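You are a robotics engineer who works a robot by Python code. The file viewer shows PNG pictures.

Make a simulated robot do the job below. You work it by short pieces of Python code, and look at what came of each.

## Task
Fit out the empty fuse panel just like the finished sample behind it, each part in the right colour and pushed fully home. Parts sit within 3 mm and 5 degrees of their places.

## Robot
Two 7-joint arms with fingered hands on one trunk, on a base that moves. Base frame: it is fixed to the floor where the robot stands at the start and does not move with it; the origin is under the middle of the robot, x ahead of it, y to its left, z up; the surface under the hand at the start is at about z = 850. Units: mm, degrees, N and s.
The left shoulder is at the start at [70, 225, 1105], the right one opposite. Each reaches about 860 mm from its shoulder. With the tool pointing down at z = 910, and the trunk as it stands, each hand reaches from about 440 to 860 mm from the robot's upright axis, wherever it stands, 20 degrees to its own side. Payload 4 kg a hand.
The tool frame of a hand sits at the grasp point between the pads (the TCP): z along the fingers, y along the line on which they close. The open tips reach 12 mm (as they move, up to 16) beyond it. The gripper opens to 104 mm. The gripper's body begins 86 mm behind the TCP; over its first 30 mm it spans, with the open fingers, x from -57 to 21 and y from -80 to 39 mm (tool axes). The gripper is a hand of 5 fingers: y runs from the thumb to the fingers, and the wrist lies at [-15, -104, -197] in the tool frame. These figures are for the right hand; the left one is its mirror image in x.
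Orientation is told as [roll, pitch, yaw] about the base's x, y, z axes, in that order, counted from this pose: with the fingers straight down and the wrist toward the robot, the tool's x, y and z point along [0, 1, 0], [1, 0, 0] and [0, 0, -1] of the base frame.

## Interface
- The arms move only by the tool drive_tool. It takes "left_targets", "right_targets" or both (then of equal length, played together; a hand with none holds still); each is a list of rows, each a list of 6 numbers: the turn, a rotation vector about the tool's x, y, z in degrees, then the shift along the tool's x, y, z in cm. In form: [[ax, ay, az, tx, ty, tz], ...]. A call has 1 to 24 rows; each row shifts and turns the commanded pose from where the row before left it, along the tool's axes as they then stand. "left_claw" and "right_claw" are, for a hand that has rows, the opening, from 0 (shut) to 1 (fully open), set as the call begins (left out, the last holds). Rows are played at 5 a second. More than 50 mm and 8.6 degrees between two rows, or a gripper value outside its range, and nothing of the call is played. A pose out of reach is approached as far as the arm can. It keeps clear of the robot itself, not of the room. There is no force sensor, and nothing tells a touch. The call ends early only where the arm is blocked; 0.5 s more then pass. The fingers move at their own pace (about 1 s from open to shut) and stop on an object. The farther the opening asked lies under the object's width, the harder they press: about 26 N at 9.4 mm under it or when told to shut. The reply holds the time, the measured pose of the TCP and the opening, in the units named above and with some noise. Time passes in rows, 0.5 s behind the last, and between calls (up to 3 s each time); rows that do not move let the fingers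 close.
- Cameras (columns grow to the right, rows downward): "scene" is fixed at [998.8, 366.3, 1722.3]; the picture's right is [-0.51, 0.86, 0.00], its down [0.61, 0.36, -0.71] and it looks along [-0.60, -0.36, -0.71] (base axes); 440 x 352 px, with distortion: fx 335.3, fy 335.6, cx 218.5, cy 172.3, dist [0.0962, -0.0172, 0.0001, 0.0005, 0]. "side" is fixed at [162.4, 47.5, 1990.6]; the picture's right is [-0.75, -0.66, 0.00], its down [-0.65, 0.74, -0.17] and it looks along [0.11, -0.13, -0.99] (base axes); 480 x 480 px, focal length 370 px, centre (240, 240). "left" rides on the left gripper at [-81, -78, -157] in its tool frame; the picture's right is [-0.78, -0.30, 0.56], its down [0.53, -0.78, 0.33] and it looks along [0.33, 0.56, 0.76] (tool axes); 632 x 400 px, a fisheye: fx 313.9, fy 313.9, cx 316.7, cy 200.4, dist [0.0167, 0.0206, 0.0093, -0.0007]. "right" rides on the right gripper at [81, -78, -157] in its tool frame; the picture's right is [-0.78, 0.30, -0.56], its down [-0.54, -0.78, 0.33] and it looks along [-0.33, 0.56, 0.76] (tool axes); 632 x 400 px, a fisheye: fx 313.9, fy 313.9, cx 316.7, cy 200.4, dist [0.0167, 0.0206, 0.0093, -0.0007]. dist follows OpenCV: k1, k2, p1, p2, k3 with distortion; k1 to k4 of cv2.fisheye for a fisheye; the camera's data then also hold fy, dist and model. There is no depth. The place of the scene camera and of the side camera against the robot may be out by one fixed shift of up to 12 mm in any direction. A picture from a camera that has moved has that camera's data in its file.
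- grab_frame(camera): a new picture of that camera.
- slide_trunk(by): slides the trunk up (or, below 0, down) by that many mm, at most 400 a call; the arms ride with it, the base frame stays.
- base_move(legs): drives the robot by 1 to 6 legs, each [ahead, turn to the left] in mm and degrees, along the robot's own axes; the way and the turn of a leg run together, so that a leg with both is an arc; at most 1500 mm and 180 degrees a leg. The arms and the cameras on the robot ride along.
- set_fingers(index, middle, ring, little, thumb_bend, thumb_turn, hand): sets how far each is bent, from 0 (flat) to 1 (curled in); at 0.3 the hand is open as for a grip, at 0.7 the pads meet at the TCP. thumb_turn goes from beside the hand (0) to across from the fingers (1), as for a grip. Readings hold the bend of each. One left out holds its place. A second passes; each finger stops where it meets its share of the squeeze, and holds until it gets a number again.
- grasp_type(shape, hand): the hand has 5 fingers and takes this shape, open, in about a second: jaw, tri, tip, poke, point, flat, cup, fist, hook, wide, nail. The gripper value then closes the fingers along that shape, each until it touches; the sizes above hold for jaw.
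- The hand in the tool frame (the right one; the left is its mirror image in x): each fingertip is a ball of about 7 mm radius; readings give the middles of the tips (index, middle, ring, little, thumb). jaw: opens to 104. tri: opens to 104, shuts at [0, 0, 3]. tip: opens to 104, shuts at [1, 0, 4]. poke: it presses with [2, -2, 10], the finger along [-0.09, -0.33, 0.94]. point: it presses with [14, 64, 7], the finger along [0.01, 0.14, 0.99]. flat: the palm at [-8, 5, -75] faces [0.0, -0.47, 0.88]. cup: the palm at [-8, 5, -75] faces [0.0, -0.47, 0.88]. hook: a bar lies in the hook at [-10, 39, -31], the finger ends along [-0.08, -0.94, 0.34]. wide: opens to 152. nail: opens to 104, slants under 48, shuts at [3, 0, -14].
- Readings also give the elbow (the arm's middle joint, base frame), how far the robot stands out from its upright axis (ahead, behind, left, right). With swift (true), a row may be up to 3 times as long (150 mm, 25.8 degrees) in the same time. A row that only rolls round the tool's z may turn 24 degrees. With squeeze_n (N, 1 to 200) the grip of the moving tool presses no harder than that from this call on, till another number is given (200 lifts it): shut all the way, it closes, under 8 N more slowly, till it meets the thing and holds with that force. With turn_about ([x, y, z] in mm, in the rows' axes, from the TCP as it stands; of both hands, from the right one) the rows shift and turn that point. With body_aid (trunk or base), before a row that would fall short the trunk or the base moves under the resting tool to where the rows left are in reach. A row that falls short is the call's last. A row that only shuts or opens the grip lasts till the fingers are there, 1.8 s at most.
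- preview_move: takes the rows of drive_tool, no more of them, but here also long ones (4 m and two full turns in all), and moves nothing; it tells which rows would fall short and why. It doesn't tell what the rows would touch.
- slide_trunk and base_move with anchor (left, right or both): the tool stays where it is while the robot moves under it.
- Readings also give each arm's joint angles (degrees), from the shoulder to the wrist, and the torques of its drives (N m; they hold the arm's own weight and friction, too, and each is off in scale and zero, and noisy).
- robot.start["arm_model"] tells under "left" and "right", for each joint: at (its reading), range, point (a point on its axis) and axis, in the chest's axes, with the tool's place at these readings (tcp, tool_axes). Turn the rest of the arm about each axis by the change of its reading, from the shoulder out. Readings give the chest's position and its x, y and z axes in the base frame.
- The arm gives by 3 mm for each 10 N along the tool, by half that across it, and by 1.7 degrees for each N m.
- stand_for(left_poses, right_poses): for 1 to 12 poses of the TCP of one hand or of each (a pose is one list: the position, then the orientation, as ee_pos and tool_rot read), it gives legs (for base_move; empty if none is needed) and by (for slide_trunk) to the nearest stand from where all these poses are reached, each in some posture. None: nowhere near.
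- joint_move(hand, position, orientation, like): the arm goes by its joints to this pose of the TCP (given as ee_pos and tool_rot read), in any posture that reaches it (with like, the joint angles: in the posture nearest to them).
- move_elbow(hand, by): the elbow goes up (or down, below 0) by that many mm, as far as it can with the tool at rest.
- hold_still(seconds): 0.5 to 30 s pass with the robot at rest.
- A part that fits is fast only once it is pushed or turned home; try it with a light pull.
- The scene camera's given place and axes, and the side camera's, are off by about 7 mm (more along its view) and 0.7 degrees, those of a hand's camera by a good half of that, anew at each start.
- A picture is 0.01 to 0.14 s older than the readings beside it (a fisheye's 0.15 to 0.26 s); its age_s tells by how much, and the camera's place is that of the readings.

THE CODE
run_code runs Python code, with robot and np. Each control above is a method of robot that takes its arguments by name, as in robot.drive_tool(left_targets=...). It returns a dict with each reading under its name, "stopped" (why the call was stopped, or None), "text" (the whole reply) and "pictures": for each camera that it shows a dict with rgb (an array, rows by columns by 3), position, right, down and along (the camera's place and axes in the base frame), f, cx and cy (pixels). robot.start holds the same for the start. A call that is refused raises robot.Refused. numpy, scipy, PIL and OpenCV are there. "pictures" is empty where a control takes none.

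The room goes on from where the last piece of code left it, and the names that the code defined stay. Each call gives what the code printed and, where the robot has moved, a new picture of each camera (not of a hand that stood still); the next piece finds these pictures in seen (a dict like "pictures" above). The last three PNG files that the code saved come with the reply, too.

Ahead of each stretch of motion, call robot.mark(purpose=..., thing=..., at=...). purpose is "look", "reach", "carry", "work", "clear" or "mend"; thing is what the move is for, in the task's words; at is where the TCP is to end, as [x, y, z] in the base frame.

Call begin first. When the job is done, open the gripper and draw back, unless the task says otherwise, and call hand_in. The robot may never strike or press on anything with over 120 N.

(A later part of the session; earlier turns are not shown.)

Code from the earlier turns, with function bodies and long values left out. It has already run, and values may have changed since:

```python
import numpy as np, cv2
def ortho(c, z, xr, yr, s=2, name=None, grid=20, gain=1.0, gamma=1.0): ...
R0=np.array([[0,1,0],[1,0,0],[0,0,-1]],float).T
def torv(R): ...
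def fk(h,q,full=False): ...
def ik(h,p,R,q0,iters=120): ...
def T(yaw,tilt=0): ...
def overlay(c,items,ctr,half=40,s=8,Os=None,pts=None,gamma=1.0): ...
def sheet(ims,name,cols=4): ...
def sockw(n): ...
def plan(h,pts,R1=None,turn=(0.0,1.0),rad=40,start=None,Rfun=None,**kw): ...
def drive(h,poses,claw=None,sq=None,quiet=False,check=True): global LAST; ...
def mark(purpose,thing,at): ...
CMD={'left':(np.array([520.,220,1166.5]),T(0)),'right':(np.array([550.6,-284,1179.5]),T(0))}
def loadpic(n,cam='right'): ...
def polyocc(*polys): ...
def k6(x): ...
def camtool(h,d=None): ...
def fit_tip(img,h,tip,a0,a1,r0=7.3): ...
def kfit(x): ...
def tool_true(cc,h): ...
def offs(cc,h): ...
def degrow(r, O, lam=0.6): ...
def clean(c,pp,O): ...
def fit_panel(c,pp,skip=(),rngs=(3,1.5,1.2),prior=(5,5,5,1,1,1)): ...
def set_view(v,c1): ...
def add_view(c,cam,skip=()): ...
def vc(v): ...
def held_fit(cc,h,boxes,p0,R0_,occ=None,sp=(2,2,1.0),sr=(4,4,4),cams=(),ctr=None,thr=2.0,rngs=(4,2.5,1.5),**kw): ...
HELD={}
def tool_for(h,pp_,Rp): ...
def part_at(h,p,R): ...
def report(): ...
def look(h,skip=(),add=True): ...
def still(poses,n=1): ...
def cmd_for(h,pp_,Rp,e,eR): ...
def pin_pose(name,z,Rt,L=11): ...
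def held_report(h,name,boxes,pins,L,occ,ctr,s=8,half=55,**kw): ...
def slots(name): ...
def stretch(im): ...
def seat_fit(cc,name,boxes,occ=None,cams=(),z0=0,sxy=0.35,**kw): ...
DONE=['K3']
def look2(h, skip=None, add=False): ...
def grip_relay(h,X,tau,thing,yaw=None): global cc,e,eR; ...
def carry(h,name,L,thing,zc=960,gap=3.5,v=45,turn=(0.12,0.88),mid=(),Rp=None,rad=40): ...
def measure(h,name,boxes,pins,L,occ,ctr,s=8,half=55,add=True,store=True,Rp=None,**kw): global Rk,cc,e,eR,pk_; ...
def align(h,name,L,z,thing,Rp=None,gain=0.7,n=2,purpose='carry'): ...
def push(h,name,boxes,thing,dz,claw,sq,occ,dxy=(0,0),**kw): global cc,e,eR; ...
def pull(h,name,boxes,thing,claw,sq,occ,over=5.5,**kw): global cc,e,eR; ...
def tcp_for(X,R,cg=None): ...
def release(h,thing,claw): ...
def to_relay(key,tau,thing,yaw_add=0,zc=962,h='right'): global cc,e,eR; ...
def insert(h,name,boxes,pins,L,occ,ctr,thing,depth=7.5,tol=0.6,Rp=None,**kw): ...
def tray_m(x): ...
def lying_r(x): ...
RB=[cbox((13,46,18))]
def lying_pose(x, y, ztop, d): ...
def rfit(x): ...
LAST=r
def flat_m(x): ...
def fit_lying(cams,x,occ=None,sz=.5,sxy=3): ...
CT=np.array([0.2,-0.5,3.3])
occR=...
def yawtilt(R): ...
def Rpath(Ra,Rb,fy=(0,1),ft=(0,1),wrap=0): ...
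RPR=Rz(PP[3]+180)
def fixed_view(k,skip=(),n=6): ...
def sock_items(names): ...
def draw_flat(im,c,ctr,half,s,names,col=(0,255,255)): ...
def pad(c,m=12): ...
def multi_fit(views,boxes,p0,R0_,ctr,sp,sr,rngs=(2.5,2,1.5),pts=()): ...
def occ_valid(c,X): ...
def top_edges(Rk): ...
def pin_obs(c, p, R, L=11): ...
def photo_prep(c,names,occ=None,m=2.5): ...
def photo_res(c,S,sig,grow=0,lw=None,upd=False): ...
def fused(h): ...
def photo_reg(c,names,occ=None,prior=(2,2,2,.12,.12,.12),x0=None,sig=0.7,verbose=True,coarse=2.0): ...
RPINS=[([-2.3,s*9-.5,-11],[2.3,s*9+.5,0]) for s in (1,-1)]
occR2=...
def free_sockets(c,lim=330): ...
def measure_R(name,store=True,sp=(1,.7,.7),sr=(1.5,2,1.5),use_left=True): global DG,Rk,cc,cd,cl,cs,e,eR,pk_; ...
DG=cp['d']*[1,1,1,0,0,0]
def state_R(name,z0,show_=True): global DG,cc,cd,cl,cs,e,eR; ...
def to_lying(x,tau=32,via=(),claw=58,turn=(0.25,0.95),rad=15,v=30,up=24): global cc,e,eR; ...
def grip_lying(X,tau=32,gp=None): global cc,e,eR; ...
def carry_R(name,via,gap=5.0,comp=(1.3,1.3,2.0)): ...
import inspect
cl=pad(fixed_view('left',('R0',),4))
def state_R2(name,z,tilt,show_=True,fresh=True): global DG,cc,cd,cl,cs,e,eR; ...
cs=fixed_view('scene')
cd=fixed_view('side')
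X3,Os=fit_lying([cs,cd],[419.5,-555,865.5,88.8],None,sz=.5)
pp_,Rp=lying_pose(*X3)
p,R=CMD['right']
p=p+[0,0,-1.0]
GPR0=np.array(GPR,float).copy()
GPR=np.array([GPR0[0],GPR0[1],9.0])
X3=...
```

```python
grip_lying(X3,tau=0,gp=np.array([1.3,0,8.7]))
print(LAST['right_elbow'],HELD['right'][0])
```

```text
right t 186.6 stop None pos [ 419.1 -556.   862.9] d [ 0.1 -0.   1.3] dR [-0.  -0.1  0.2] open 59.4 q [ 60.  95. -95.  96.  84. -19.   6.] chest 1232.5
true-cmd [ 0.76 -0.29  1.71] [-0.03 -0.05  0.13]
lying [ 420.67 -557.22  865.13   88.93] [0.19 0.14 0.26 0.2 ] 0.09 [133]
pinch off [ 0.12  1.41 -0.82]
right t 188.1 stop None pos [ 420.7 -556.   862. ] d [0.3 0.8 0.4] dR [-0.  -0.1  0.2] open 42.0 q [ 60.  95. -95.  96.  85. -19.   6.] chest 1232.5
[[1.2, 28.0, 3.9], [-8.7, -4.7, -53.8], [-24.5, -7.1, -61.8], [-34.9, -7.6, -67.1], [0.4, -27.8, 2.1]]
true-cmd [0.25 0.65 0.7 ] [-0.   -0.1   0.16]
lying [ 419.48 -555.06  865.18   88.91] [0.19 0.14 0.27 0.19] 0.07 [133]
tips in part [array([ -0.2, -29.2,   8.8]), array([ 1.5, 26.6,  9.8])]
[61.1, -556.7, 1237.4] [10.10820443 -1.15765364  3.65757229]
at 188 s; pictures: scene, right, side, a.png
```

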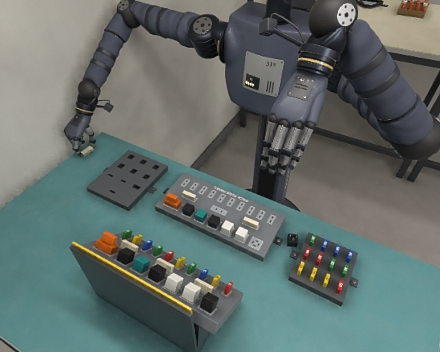

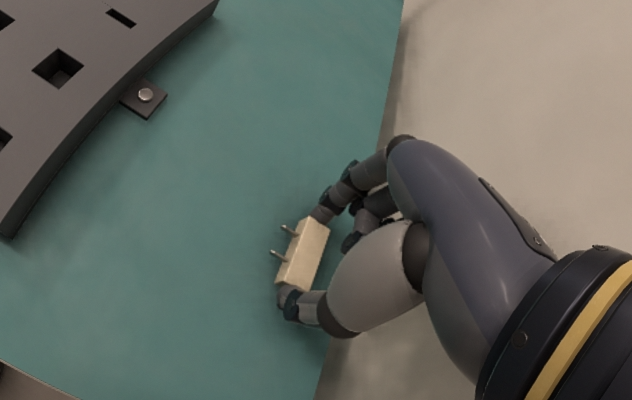

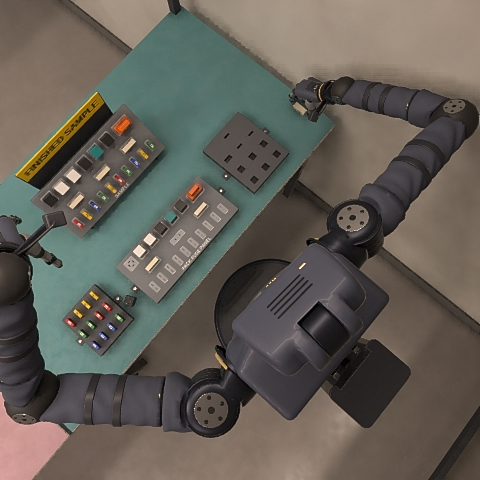

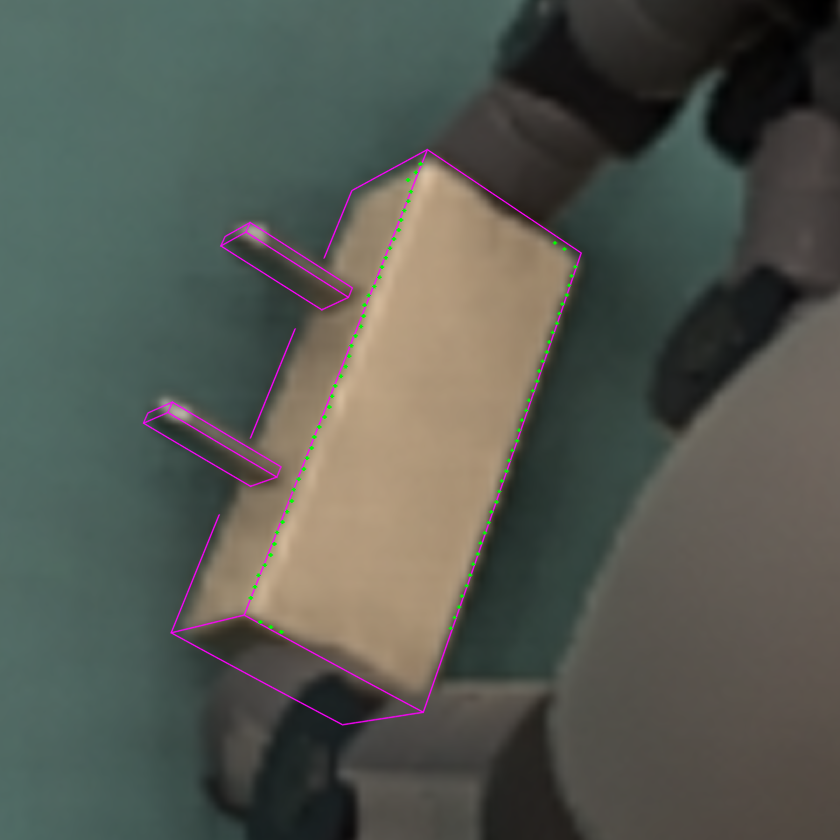

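```python
am=robot.start['arm_model']['right']
print([j['range'] for j in am['joints']] if 'joints' in am else am.keys())
q0=np.array(LAST['right_joint angles']) if 'right_joint angles' in LAST else None
print(q0,[k for k in LAST if 'right' in k])
for d in (50,70,90,110):
    pp_,Rp=lying_pose(524,-273,886,d)
    out=[]
    for tau in (0,32):
        Rg=T(d-90,tau); g=tcp_for(pp_+Rp@GPR0,Rg,CT)
        s=ik('right',g,Rg,q0); out.append(s)
    print(d,out)
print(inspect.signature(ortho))
```

```text
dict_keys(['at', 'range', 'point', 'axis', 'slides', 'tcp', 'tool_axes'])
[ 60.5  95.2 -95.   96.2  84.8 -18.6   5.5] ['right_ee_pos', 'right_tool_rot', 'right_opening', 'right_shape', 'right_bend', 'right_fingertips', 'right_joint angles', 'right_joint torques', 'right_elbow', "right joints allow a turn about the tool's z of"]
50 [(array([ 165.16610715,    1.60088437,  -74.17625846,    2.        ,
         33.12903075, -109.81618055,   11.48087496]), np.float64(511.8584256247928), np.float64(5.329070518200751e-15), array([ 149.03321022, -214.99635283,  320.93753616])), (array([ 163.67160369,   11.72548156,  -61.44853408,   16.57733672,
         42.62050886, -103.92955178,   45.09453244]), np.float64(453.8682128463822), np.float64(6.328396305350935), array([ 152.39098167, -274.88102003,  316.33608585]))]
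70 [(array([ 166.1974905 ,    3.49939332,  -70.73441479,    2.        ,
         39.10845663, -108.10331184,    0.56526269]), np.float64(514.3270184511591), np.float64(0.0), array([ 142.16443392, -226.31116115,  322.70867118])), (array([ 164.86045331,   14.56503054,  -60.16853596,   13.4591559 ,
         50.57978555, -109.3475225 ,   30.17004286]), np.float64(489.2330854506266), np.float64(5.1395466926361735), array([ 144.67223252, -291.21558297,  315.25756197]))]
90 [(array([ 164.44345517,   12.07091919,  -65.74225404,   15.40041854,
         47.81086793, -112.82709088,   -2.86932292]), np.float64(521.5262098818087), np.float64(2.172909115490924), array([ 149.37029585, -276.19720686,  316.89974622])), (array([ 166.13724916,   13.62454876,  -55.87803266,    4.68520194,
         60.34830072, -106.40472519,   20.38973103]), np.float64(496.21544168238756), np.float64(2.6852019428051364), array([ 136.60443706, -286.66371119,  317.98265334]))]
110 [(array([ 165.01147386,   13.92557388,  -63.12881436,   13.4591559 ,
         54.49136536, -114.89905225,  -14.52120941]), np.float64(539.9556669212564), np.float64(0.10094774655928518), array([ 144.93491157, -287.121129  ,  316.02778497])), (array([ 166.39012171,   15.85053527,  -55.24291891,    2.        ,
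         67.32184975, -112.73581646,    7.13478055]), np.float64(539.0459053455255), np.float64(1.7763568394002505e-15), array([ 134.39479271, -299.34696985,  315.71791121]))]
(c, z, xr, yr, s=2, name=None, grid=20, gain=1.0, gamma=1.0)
at 188 s; pictures: none, as the robot has not moved
```

```python
print({k:LAST[k] for k in LAST if 'chest' in k}); print(am['range'])
def chestT():
    P=np.array(LAST['chest_pos']) if 'chest_pos' in LAST else np.array(LAST[[k for k in LAST if 'chest' in k][0]])
    return P
print(fk('right',q0))
```

```text
{'chest position': [0.6, -0.8, 1232.5], 'chest axes': [[1.0, 0.0, -0.0001], [0.0, 1.0, 0.0001], [0.0001, -0.0001, 1.0]]}
[[-66.0, 170.0], [-23.0, 147.0], [-147.0, 147.0], [2.0, 144.0], [-164.0, 164.0], [-115.0, 115.0], [-172.0, 172.0]]
(array([ 420.6431221 , -556.587424  , -369.45824316]), array([[ 1.53249938e-02,  9.99882552e-01,  1.63098585e-04],
       [ 9.99882490e-01, -1.53249293e-02, -3.89766229e-04],
       [-3.87220978e-04,  1.69052584e-04, -9.99999911e-01]]))
at 188 s; pictures: none, as the robot has not moved
```

```python
def ikw(h,p,R,q0):
    s=ik(h,np.asarray(p)-np.array(LAST['chest position']),R,np.array(q0,float)); return np.round(s[0]),round(float(s[1]),1),round(float(s[2]),1),np.round(s[3]+np.array(LAST['chest position']))
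for d in (50,70,90,110):
    pp_,Rp=lying_pose(524,-273,886,d); q=q0
    for tau in (0,32):
        Rg=T(d-90,tau); g=tcp_for(pp_+Rp@GPR0,Rg,CT)
        s=ikw('right',g,Rg,q); q=s[0]; print(d,tau,s)
cd=fixed_view('side'); cs=fixed_view('scene')
ortho(cd,873,(330,580),(-430,-215),s=4,name='a.png',gamma=0.7)
```

```text
50 0 (array([ 66.,  52., -89., 112.,  34., -88., 105.]), 0.0, 27.2, array([ 270., -475., 1146.]))
50 32 (array([ 25.,  64., -51., 119.,  14., -58., 115.]), 0.0, 24.9, array([ 149., -515., 1093.]))
70 0 (array([ 59.,  58., -80., 114.,  31., -74.,  84.]), 0.0, 30.0, array([ 235., -496., 1137.]))
70 32 (array([ 37.,  71., -65., 113.,  30., -34.,  95.]), 0.0, 31.3, array([ 152., -532., 1140.]))
90 0 (array([ 56.,  63., -77., 113.,  36., -59.,  62.]), 0.0, 30.9, array([ 211., -511., 1143.]))
90 32 (array([ 46.,  71., -71., 102.,  77., -23.,  39.]), 0.0, 41.5, array([ 164., -532., 1151.]))
110 0 (array([ 56.,  66., -76., 109.,  52., -45.,  33.]), 0.0, 35.0, array([ 200., -519., 1151.]))
110 32 (array([ 35.,  62., -48.,  90., 104., -45.,  -7.]), 0.0, 54.4, array([ 176., -511., 1103.]))
at 188 s; pictures: a.png
```

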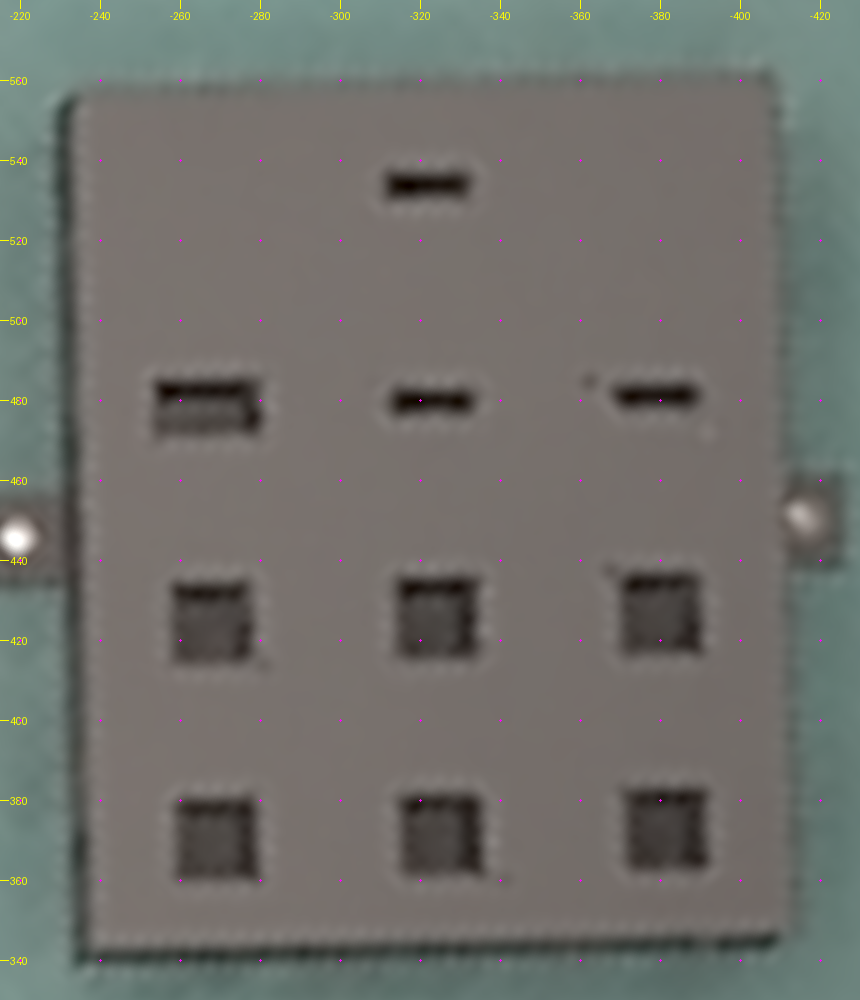

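```python
XT=np.array([523.,-273.,886.,55.])
pp_,Rp=lying_pose(*XT); hv,Rh=tool_for('right',pp_,Rp); hv=hv-[0.8,0.8,0.6]; p=CMD['right'][0]
mark('carry','cream resistor',hv)
ps=still(plan('right',[[p[0],p[1]+3,912],[hv[0]-3,hv[1]-6,918],hv],Rh,turn=(0.12,0.88),rad=(30,22),v=40,v0=8,v1=3,acc=10),2); print(len(ps))
r=drive('right',ps); print(r['right_fingertips'],r['right_elbow'])
cc=look2('right'); e,eR=offs(cc,'right'); p,R=tool_true(cc,'right')
pk_,Rk,Os=held_fit(cc,'right',RB,*part_at('right',p,R),occR2,ctr=(0,0,9),sp=(1,1,1),sr=(3,3,3))
print('centre',np.round(pk_+Rk@[0,0,9],1),'rot',np.round(torv(Rk@Rp.T),1))
sheet([overlay(cc,[(RB+RPINS,pk_,Rk)],pk_,60,7,Os[0],gamma=0.8)],'a.png')
```

```text
14
right t 191.0 stop None pos [ 522.1 -275.6  885.2] d [-0.5 -0.2  2.6] dR [-0.1 -0.3  0.2] open 42.2 q [ 70.  54. -94. 112.  33. -82. 103.] chest 1235.8
[[0.1, 26.8, 4.1], [-8.9, -2.7, -59.4], [-25.9, -5.3, -65.2], [-36.5, -6.3, -70.3], [0.1, -29.2, 2.5]] [267.6, -482.5, 1161.3]
true-cmd [ 0.64 -0.81  3.29] [-0.2  -0.35  0.22]
fit shift [-0.61  0.82  0.43] rot [-0.74  1.89  0.04] sd [0.19 0.35 0.49 0.78 0.95 0.44] res 0.09 [128]
centre [ 522.3 -273.8  882.6] rot [-0.9  1.5  0.3]
at 191 s; pictures: scene, right, side, a.png
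```

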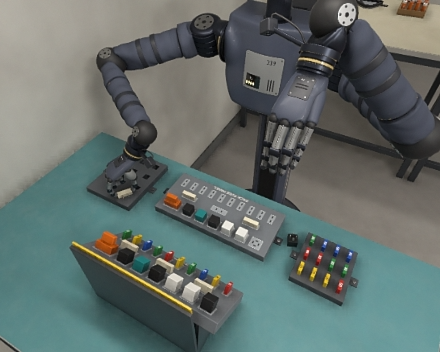

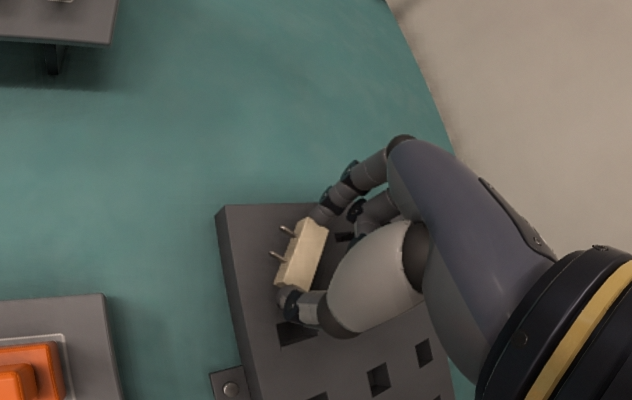

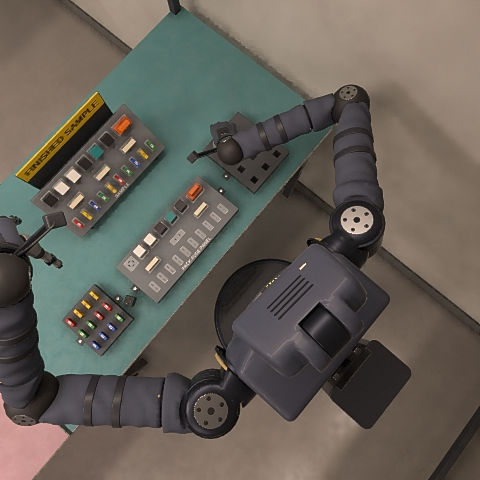

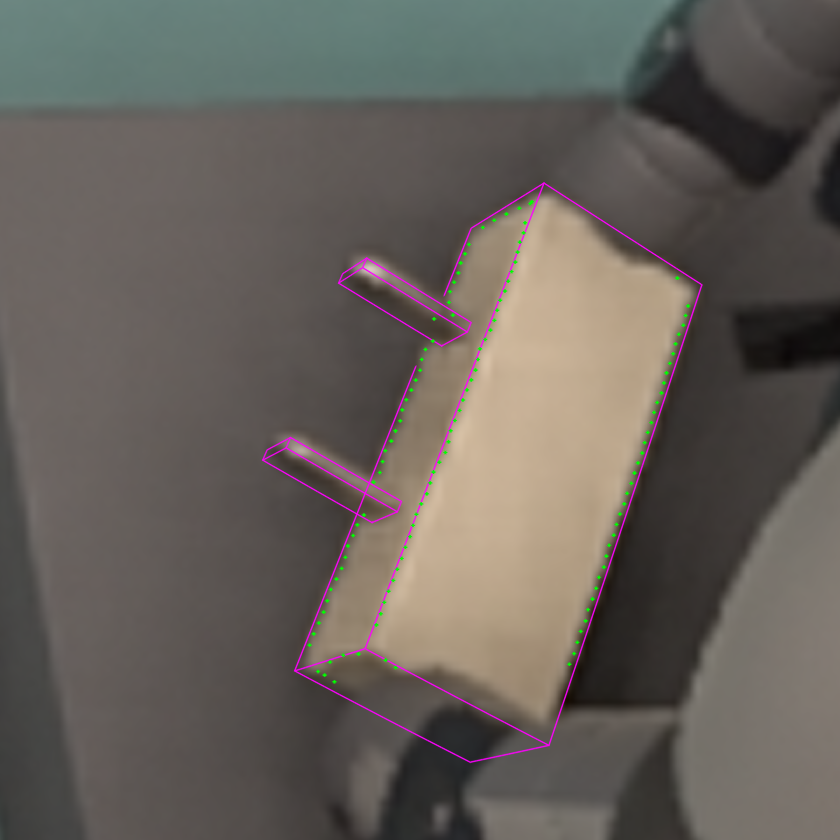

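```python
print(r['right_joint torques'])
a=ortho(cc,873,(400,580),(-340,-215),s=5,gamma=0.7); b=ortho(cd,873,(400,580),(-340,-215),s=5,gamma=0.7)
print(type(a))
ortho(cc,873,(400,580),(-340,-215),s=5,gamma=0.7,name='a.png'); ortho(cd,873,(400,580),(-340,-215),s=5,gamma=0.7,name='b.png')
print(cc['position'],cd['position'])
```

```text
[10.42, 1.98, 4.96, 1.35, -0.24, -0.02, -0.11]
<class 'numpy.ndarray'>
[ 501.53255878 -168.77898942 1041.36390294] [ 154.17121542   45.09708567 1996.26891684]
at 191 s; pictures: a.png, b.png
```

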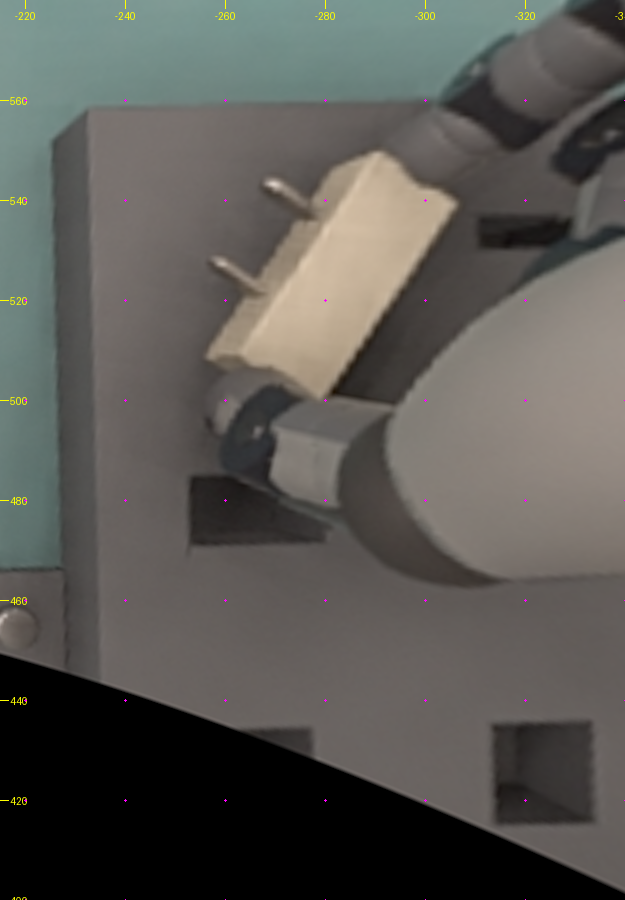

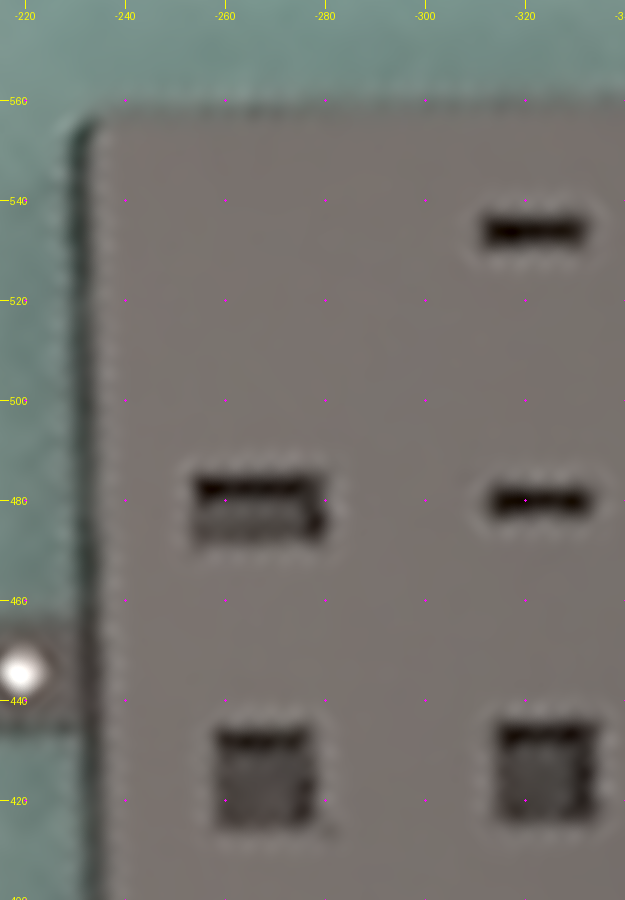

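```python
p,R=CMD['right']; g=p+[0,0,-3.3]; mark('carry','cream resistor',g)
drive('right',still([(g,R)],1),quiet=True)
GPR=GPR0.copy()
Xg=np.array([522.3,-273.8,885.6,55.2]); pp_,Rp=lying_pose(*Xg)
Rg=T(Xg[3]-90,32); g2=tcp_for(pp_+Rp@GPR,Rg,CT)-[0.6,-0.5,2.0]+[0,0,1.5]
mark('reach','cream resistor',g2)
ps=[(g,R)]*2
for a in (0.15,0.38,0.63,0.87,1.0):
    Ra=Rpath(R,Rg)(a); Xa=(g+R@CT)*(1-a)+(g2+Rg@CT)*a+[0,0,3*np.sin(np.pi*a)]
    ps.append((tcp_for(Xa,Ra,CT),Ra))
r=drive('right',still(ps,2),claw=57)
cc=look2('right'); e,eR=offs(cc,'right')
X3,Os=fit_lying([cc],Xg,occR,sz=1,sxy=3); p,R=tool_true(cc,'right'); pp_,Rp=lying_pose(*X3)
print('pinch off',np.round(Rp.T@(p+R@CT-pp_)-GPR,2),'tips in part',[np.round(Rp.T@(p+R@np.array(t)-pp_),1) for t in (r['right_fingertips'][0],r['right_fingertips'][4])])
sheet([overlay(cc,[(RB+RPINS,pp_,Rp)],X3[:3],60,7,Os[0])],'a.png')
```

```text
right t 194.3 stop None pos [ 521.1 -276.   883.6] d [1.2 0.8 1.3] dR [-0.1 -0.1 -0.1] open 57.8 q [ 55.  70. -88. 118.  14. -48. 126.] chest 1234.7
true-cmd [ 1.13 -0.14  1.44] [-0.02 -0.07 -0.1 ]
lying [ 521.83 -274.7   885.59   56.7 ] [0.25 0.11 0.47 0.16] 0.09 [101]
pinch off [ 0.95 -0.1  -1.61] tips in part [array([  0.9, -36.2,   9.8]), array([ 2.6, 36.4,  8.2])]
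at 194 s; pictures: scene, right, side, a.png
```

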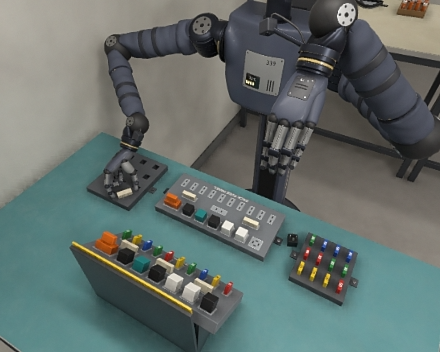

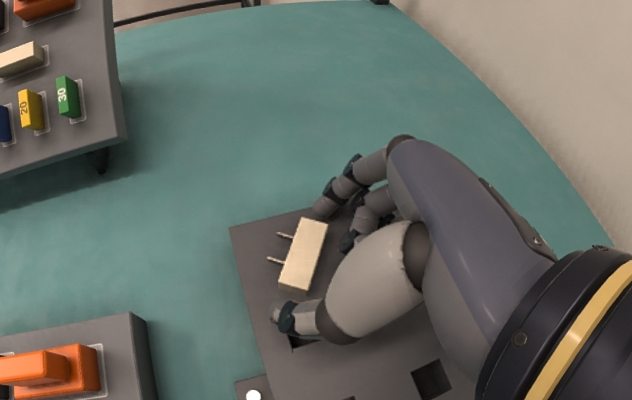

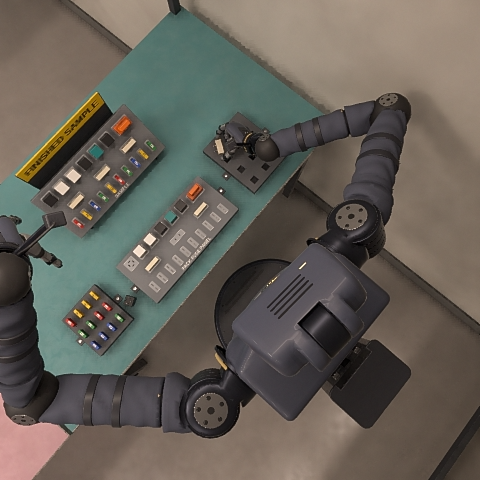

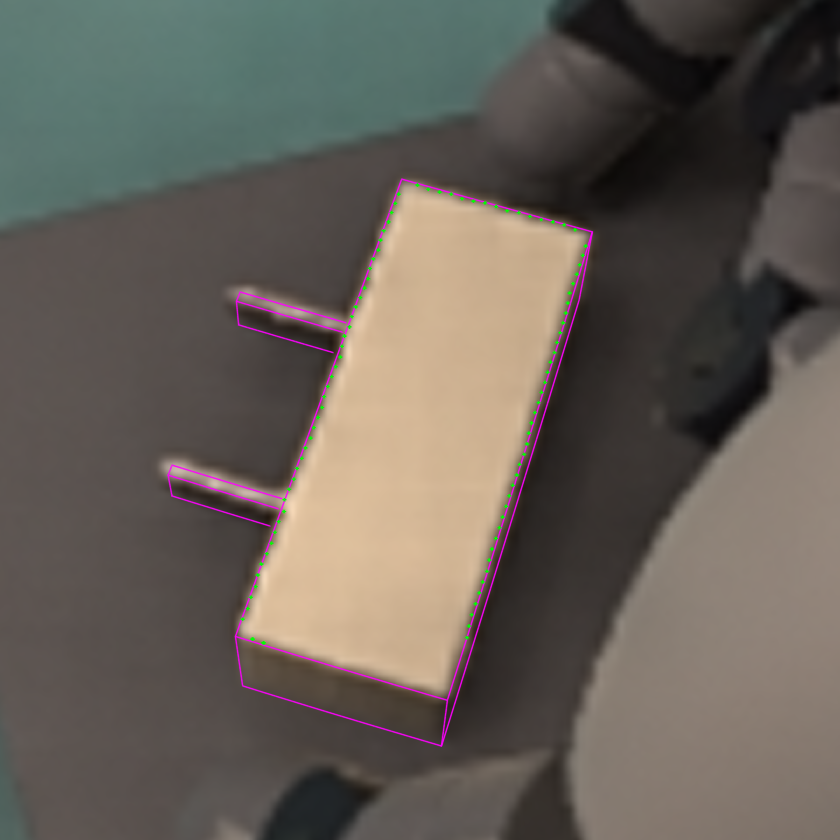

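```python
gp=np.array([0.5,0,10.6]); Rg=T(X3[3]-90,32); g=tcp_for(pp_+Rp@gp,Rg,CT)-e; print(g-CMD['right'][0])
mark('reach','cream resistor',g)
r=drive('right',[(g,eR.T@Rg)]*5,claw=39,sq=8); print(r['right_fingertips'])
cc=look2('right'); e,eR=offs(cc,'right')
X3,Os=fit_lying([cc],X3,occR2,sz=.3); p,R=tool_true(cc,'right'); pp_,Rp=lying_pose(*X3)
print('tips in part',[np.round(Rp.T@(p+R@np.array(t)-pp_),1) for t in (r['right_fingertips'][0],r['right_fingertips'][4])])
HELD['right']=(R.T@(pp_-p),R.T@Rp); print(HELD['right'][0]); sheet([overlay(cc,[(RB+RPINS,pp_,Rp)],X3[:3],60,7,Os[0])],'a.png')
```

```text
[-0.68929202 -0.97698583 -1.44518373]
right t 195.8 stop None pos [ 520.6 -277.9  884. ] d [ 1.4 -0.1  3.2] dR [ 0.2 -0.2 -0.2] open 41.8 q [ 55.  71. -88. 117.  14. -46. 125.] chest 1234.7
[[0.0, 27.7, 4.3], [-9.2, -3.6, -52.2], [-24.7, -7.6, -60.4], [-35.2, -7.3, -66.4], [0.9, -29.0, 2.8]]
true-cmd [ 1.57 -0.51  3.78] [ 0.2  -0.24 -0.13]
lying [ 521.7  -275.44  885.69   56.93] [0.15 0.08 0.26 0.17] 0.09 [94]
tips in part [array([  1.8, -28.5,   9.7]), array([ 3.5, 28.2,  9.5])]
[ 7.15274701 -0.81663308 10.95595922]
at 196 s; pictures: scene, right, side, a.png
```

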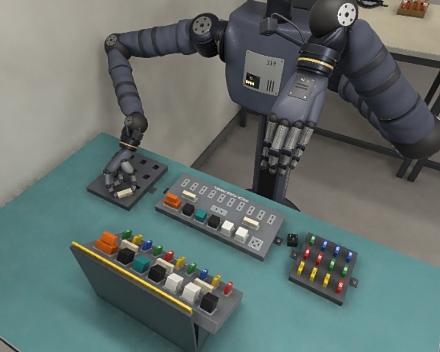

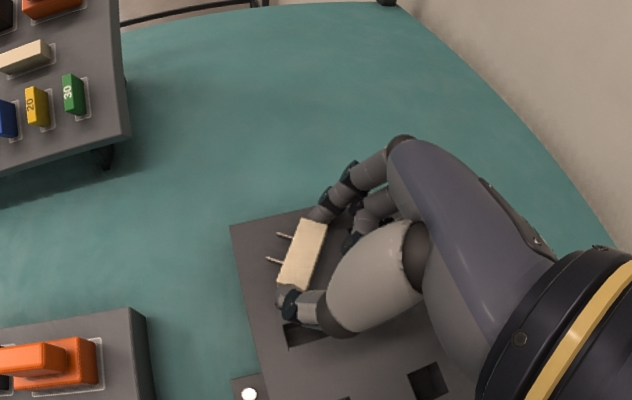

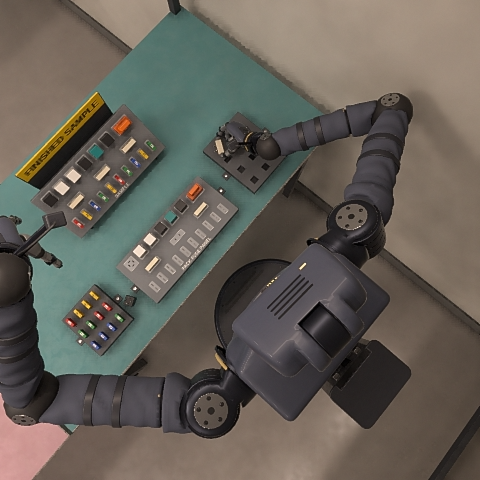

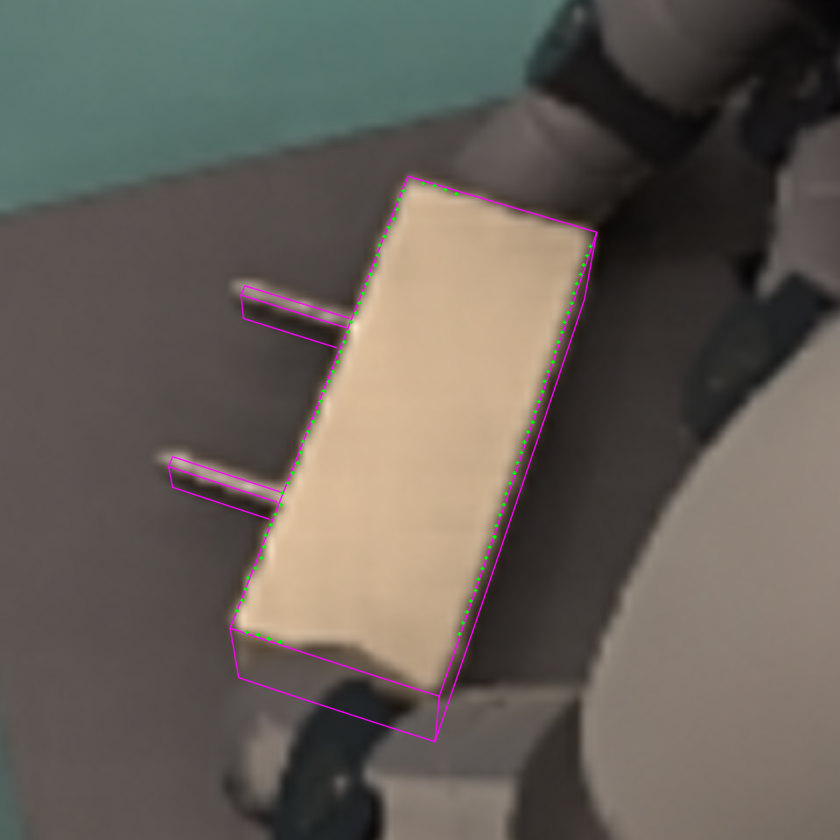

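```python
print(LAST['right_joint torques'],LAST['right_bend'])
def jac_force(h,tau0=None):
    q=np.array(LAST[h+'_joint angles'],float); p0,R0_=fk(h,q); J=[]
    for i in range(7):
        dq=q.copy(); dq[i]+=0.1; p1,R1=fk(h,dq); J.append((p1-p0)/np.radians(0.1)/1000)
    return np.array(J)
print(np.round(jac_force('right'),3))
cs=fixed_view('scene')
sheet([overlay(cc,[],X3[:3]+[0,-25,0],75,6,gamma=0.55),overlay(cs,[],X3[:3],30,15,gamma=0.7)],'a.png')
```

```text
[6.63, 5.38, 4.04, 1.48, 0.04, 0.08, -0.32] [0.54, 0.97, 0.99, 1.0, 0.54, 1.0]
[[ 0.351  0.     0.451]
 [-0.043 -0.571  0.03 ]
 [ 0.322  0.011  0.411]
 [-0.21   0.441  0.141]
 [-0.1    0.037 -0.086]
 [-0.002  0.216  0.054]
 [ 0.024  0.014  0.026]]
at 196 s; pictures: a.png
```

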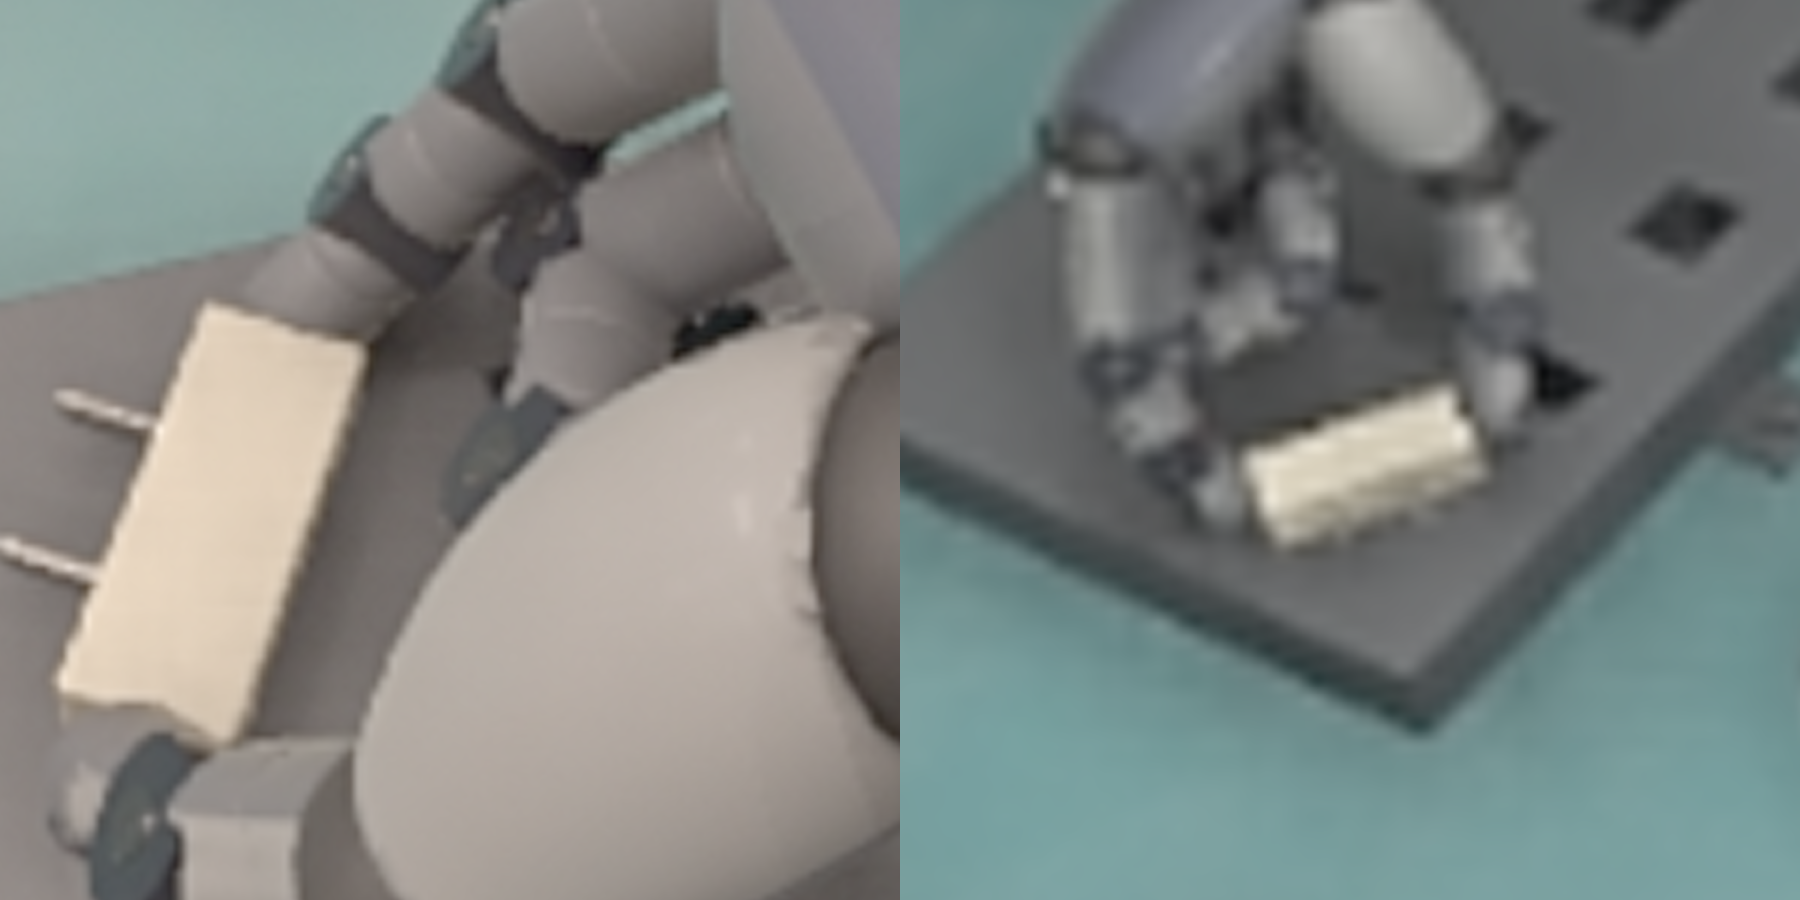

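```python
def rows_of(h,poses):
    p,R=CMD[h]; rows=[]
    for p1,R1 in poses:
        rows.append([*torv(R.T@R1),*(R.T@(p1-p)/10)]); p,R=p1,R1
    return [[float(v) for v in r_] for r_ in rows]
hv,Rh=tool_for('right',sockw('R1')+[0,0,11+5.0],RPR); hv=hv-np.array([2.0,1.0,1.5]); p=CMD['right'][0]; print(hv,yawtilt(Rh))
for ft in (1.0,0.8):
    ps=plan('right',[[p[0]-3,p[1]+3,945],[465,-130,965],[hv[0],hv[1],945],hv],Rh,turn=(0.06,0.88),Rfun=Rpath(CMD['right'][1],Rh,ft=(0,ft)),rad=(25,80,25),v=38,w=8.3,v1=4,acc=12); print(len(ps))
    q=LAST['right_joint angles']
    for pp,RR in ps[::2]:
        s=ikw('right',pp,RR,q); q=s[0]; print(np.round(pp),np.round(yawtilt(RR)),s[0],s[1],s[3])
    print(robot.preview_move(right_targets=rows_of('right',ps[:24]))['text'][:300])
```

```text
[418.88484584  26.06120514 904.23908963] (np.float64(91.35602331147403), np.float64(-57.721178546584696))
23
[ 519. -277.  895.] [-33.  32.] [ 33.  69. -60. 119.  19. -50. 112.] 0.0 [ 150. -528. 1128.]
[ 514. -269.  940.] [-24.  26.] [ 39.  70. -56. 122.  35. -55.  93.] 0.0 [ 157. -531. 1144.]
[ 502. -234.  951.] [-11.  16.] [ 47.  66. -60. 124.  41. -63.  77.] 0.0 [ 186. -519. 1139.]
[ 491. -204.  955.] [2. 6.] [ 56.  61. -68. 125.  42. -69.  66.] 0.0 [ 219. -505. 1142.]
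[ 481. -176.  958.] [15. -3.] [ 64.  56. -76. 127.  41. -73.  57.] 0.0 [ 250. -489. 1151.]
[ 472. -149.  960.] [ 29. -13.] [ 68.  51. -82. 129.  38. -75.  48.] 0.0 [ 276. -471. 1154.]
[ 463. -121.  960.] [ 42. -22.] [ 68.  47. -85. 132.  31. -77.  39.] 0.0 [ 293. -453. 1146.]
[454. -93. 959.] [ 55. -32.] [ 63.  43. -85. 134.  22. -77.  27.] 0.0 [ 297. -437. 1122.]
[445. -62. 956.] [ 69. -41.] [ 54.  41. -82. 136.  11. -74.  12.] 0.0 [ 284. -425. 1082.]
[434. -26. 952.] [ 82. -51.] [ 43.  38. -79. 135.   1. -66.  -4.] 0.0 [ 258. -416. 1041.]
[420.  24. 936.] [ 91. -58.] [ 34.  33. -77. 131.  -7. -57. -16.] 0.0 [ 233. -390.  999.]
[419.  26. 904.] [ 91. -58.] [ 26.  32. -73. 127. -10. -52. -19.] 0.0 [ 202. -384.  977.]
every row is in reach
right fingertips at the last pose, as now bent (base frame): [[423.0, 53.0, 903.0], [380.0, 21.0, 941.0], [382.0, 18.0, 958.0], [383.0, 18.0, 971.0], [423.0, -3.0, 902.0]]
24
[ 519. -277.  894.] [-33.  32.] [ 33.  69. -60. 119.  19. -50. 112.] 0.0 [ 150. -528. 1128.]
[ 515. -271.  938.] [-25.  25.] [ 39.  70. -56. 122.  34. -57.  94.] 0.0 [ 159. -530. 1141.]
[ 504. -240.  950.] [-13.  14.] [ 48.  65. -61. 124.  39. -67.  79.] 0.0 [ 192. -517. 1139.]
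[ 494. -212.  954.] [-1.  3.] [ 59.  60. -72. 125.  40. -74.  69.] 0.0 [ 229. -502. 1147.]
[ 485. -186.  957.] [11. -8.] [ 69.  54. -83. 127.  38. -78.  63.] 0.0 [ 265. -482. 1163.]
[ 476. -161.  959.] [ 23. -18.] [ 74.  48. -90. 129.  34. -82.  56.] 0.0 [ 293. -460. 1170.]
[ 468. -137.  960.] [ 35. -29.] [ 73.  43. -93. 132.  25. -86.  48.] 0.0 [ 313. -437. 1161.]
[ 460. -112.  960.] [ 47. -40.] [ 65.  39. -91. 134.  12. -90.  34.] 0.0 [ 312. -419. 1122.]
[452. -86. 958.] [ 59. -51.] [ 45.  37. -79. 136.  -6. -86.  10.] 0.0 [ 268. -407. 1042.]
[442. -53. 955.] [ 72. -58.] [ 33.  36. -74. 136. -14. -73.  -5.] 0.0 [ 226. -406. 1006.]
[427.  -3. 949.] [ 88. -58.] [ 33.  36. -73. 134.  -5. -59. -16.] 0.0 [ 224. -404. 1004.]
[419.  26. 914.] [ 91. -58.] [ 26.  32. -72. 128.  -8. -53. -21.] 0.0 [ 204. -383.  977.]
every row is in reach
right fingertips at the last pose, as now bent (base frame): [[423.0, 53.0, 903.0], [380.0, 21.0, 941.0], [382.0, 18.0, 958.0], [382.0, 18.0, 971.0], [422.0, -3.0, 902.0]]
at 196 s; pictures: scene, side
```

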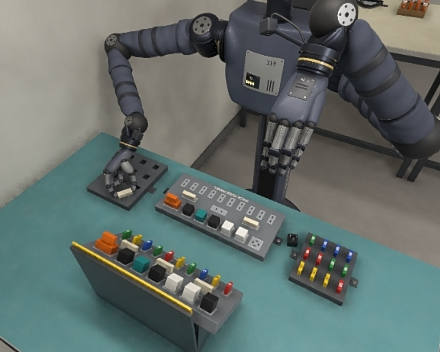

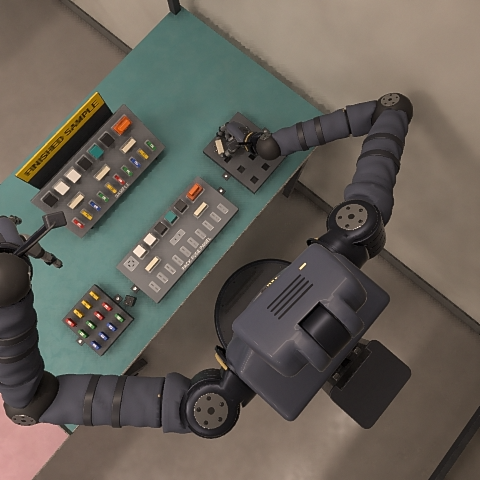

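```python
mark('carry','cream resistor',hv)
ps=plan('right',[[p[0]-3,p[1]+3,945],[465,-130,965],[hv[0],hv[1],945],hv],Rh,turn=(0.06,0.88),Rfun=Rpath(CMD['right'][1],Rh,ft=(0,0.92)),rad=(25,80,25),v=38,w=8.45,v1=4,acc=12); print(len(ps))
r=drive('right',still(ps,1 if len(ps)==23 else 2)); print(r['right_fingertips'],r['right_elbow'])
def measure_R(name,store=True,sp=(1,1,.7),sr=(1.5,2,1.5),shift=(0,0,0),fresh=True,rngs=(2,1.5,1.2)):
    global cc,e,eR,pk_,Rk,cl,cs,cd,DG
    if fresh:
        cf=fused('right'); cc=photo_reg(cf,[n for n in free_sockets(cf) if n!=name],x0=DG); DG=cc['d']*[1,1,1,0,0,0]
        cl=pad(fixed_view('left',(name,),4)); cs=fixed_view('scene',(name,)); cd=fixed_view('side',(name,))
    e,eR=offs(cc,'right'); p,R=tool_true(cc,'right'); pk_,Rk=part_at('right',p,R)
    views=[dict(c=cc,occ=occR2,inner=0.4,use=list(range(12))),dict(c=cl,occ=occ_valid,use=None,inner=1,w=1.5),dict(c=cs,use=[5,7,4],inner=0.3,w=1),dict(c=cd,use=[5],inner=1,w=0.7),dict(c=cc,use=[20,21,22,23,32,33,34,35],inner=0,w=0.8)]
    views[1]['use']=list(range(12))
    pk_,Rk,Os=multi_fit(views,RB+RPINS,pk_+shift,Rk,(0,0,10.5),sp,sr,rngs=rngs)
    if store: HELD['right']=(R.T@(pk_-p),R.T@Rk)
    tips=pk_+Rk@[0,0,-11]-sockw(name)
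    print('part vs socket',np.round(pk_-sockw(name),2),np.round(torv(Rk@RPR.T),2),'pin tips',np.round(tips,2))
    print('tips rel',[np.round(p+R@np.array(LAST['right_fingertips'][i])-pk_,1) for i in (0,4)])
    it=[(RB+RPINS,pk_,Rk)]; ctr=pk_+[0,0,-2]
    sheet([draw_flat(overlay(cc,it,ctr,50,9,np.vstack([Os[0],Os[4]]),gamma=0.6),cc,ctr,50,9,[name]),overlay(cc,[],ctr,50,9,gamma=0.6)],'a.png')
    sheet([overlay(v['c'],it,pk_,22,10,O,gamma=0.8) for v,O in zip(views[1:4],Os[1:4])],'b.png',3)
    return tips
tips=measure_R('R1',store=False,sp=(2,1.5,1.5),sr=(2,3,2),rngs=(3.5,2,1.2))
```

```text
23
right t 201.0 stop None pos [420.1  27.9 903.8] d [ 1.2  1.8 -0.4] dR [-0.4  0.   0. ] open 41.8 q [  75.   25. -124.  127.  -19.  -64.   33.] chest 1234.2
[[0.0, 27.7, 4.3], [-9.1, -2.7, -58.8], [-24.8, -4.1, -66.3], [-37.5, -4.9, -70.5], [0.9, -29.0, 2.8]] [362.6, -347.5, 1140.8]
photo [ 0.71  0.64  0.26 -0.03 -0.02  0.15  0.69 -0.28] sd [0.07 0.07 0.04 0.03 0.03 0.02] F0:2.5/0.23 F1:2.7/0.22 F2:3.1/0.25 F3:1.9/0.22 F4:3.0/0.26 F5:2.7/0.37 F6:2.3/0.38 F7:1.8/0.37
true-cmd [0.96 0.4  0.45] [-0.29  0.09  0.13]
shift [-1.17 -0.28  0.44] rot [ 0.01  0.33 -0.48] grow [0.2  0.06 0.04 0.12 0.33] sd [0.26 0.2  0.05 0.21 0.97 0.48] [103, 28, 24, 9, 32] [0.22, 0.06, 0.09, 0.2, 0.45]
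part vs socket [-2.29 -0.92 15.38] [-0.28  0.42 -0.35] pin tips [-2.37 -0.98  4.38]
tips rel [array([-1.3, 28.7,  9.2]), array([ -1.6, -28. ,   9.2])]
at 201 s; pictures: scene, right, side, a.png, b.png
```

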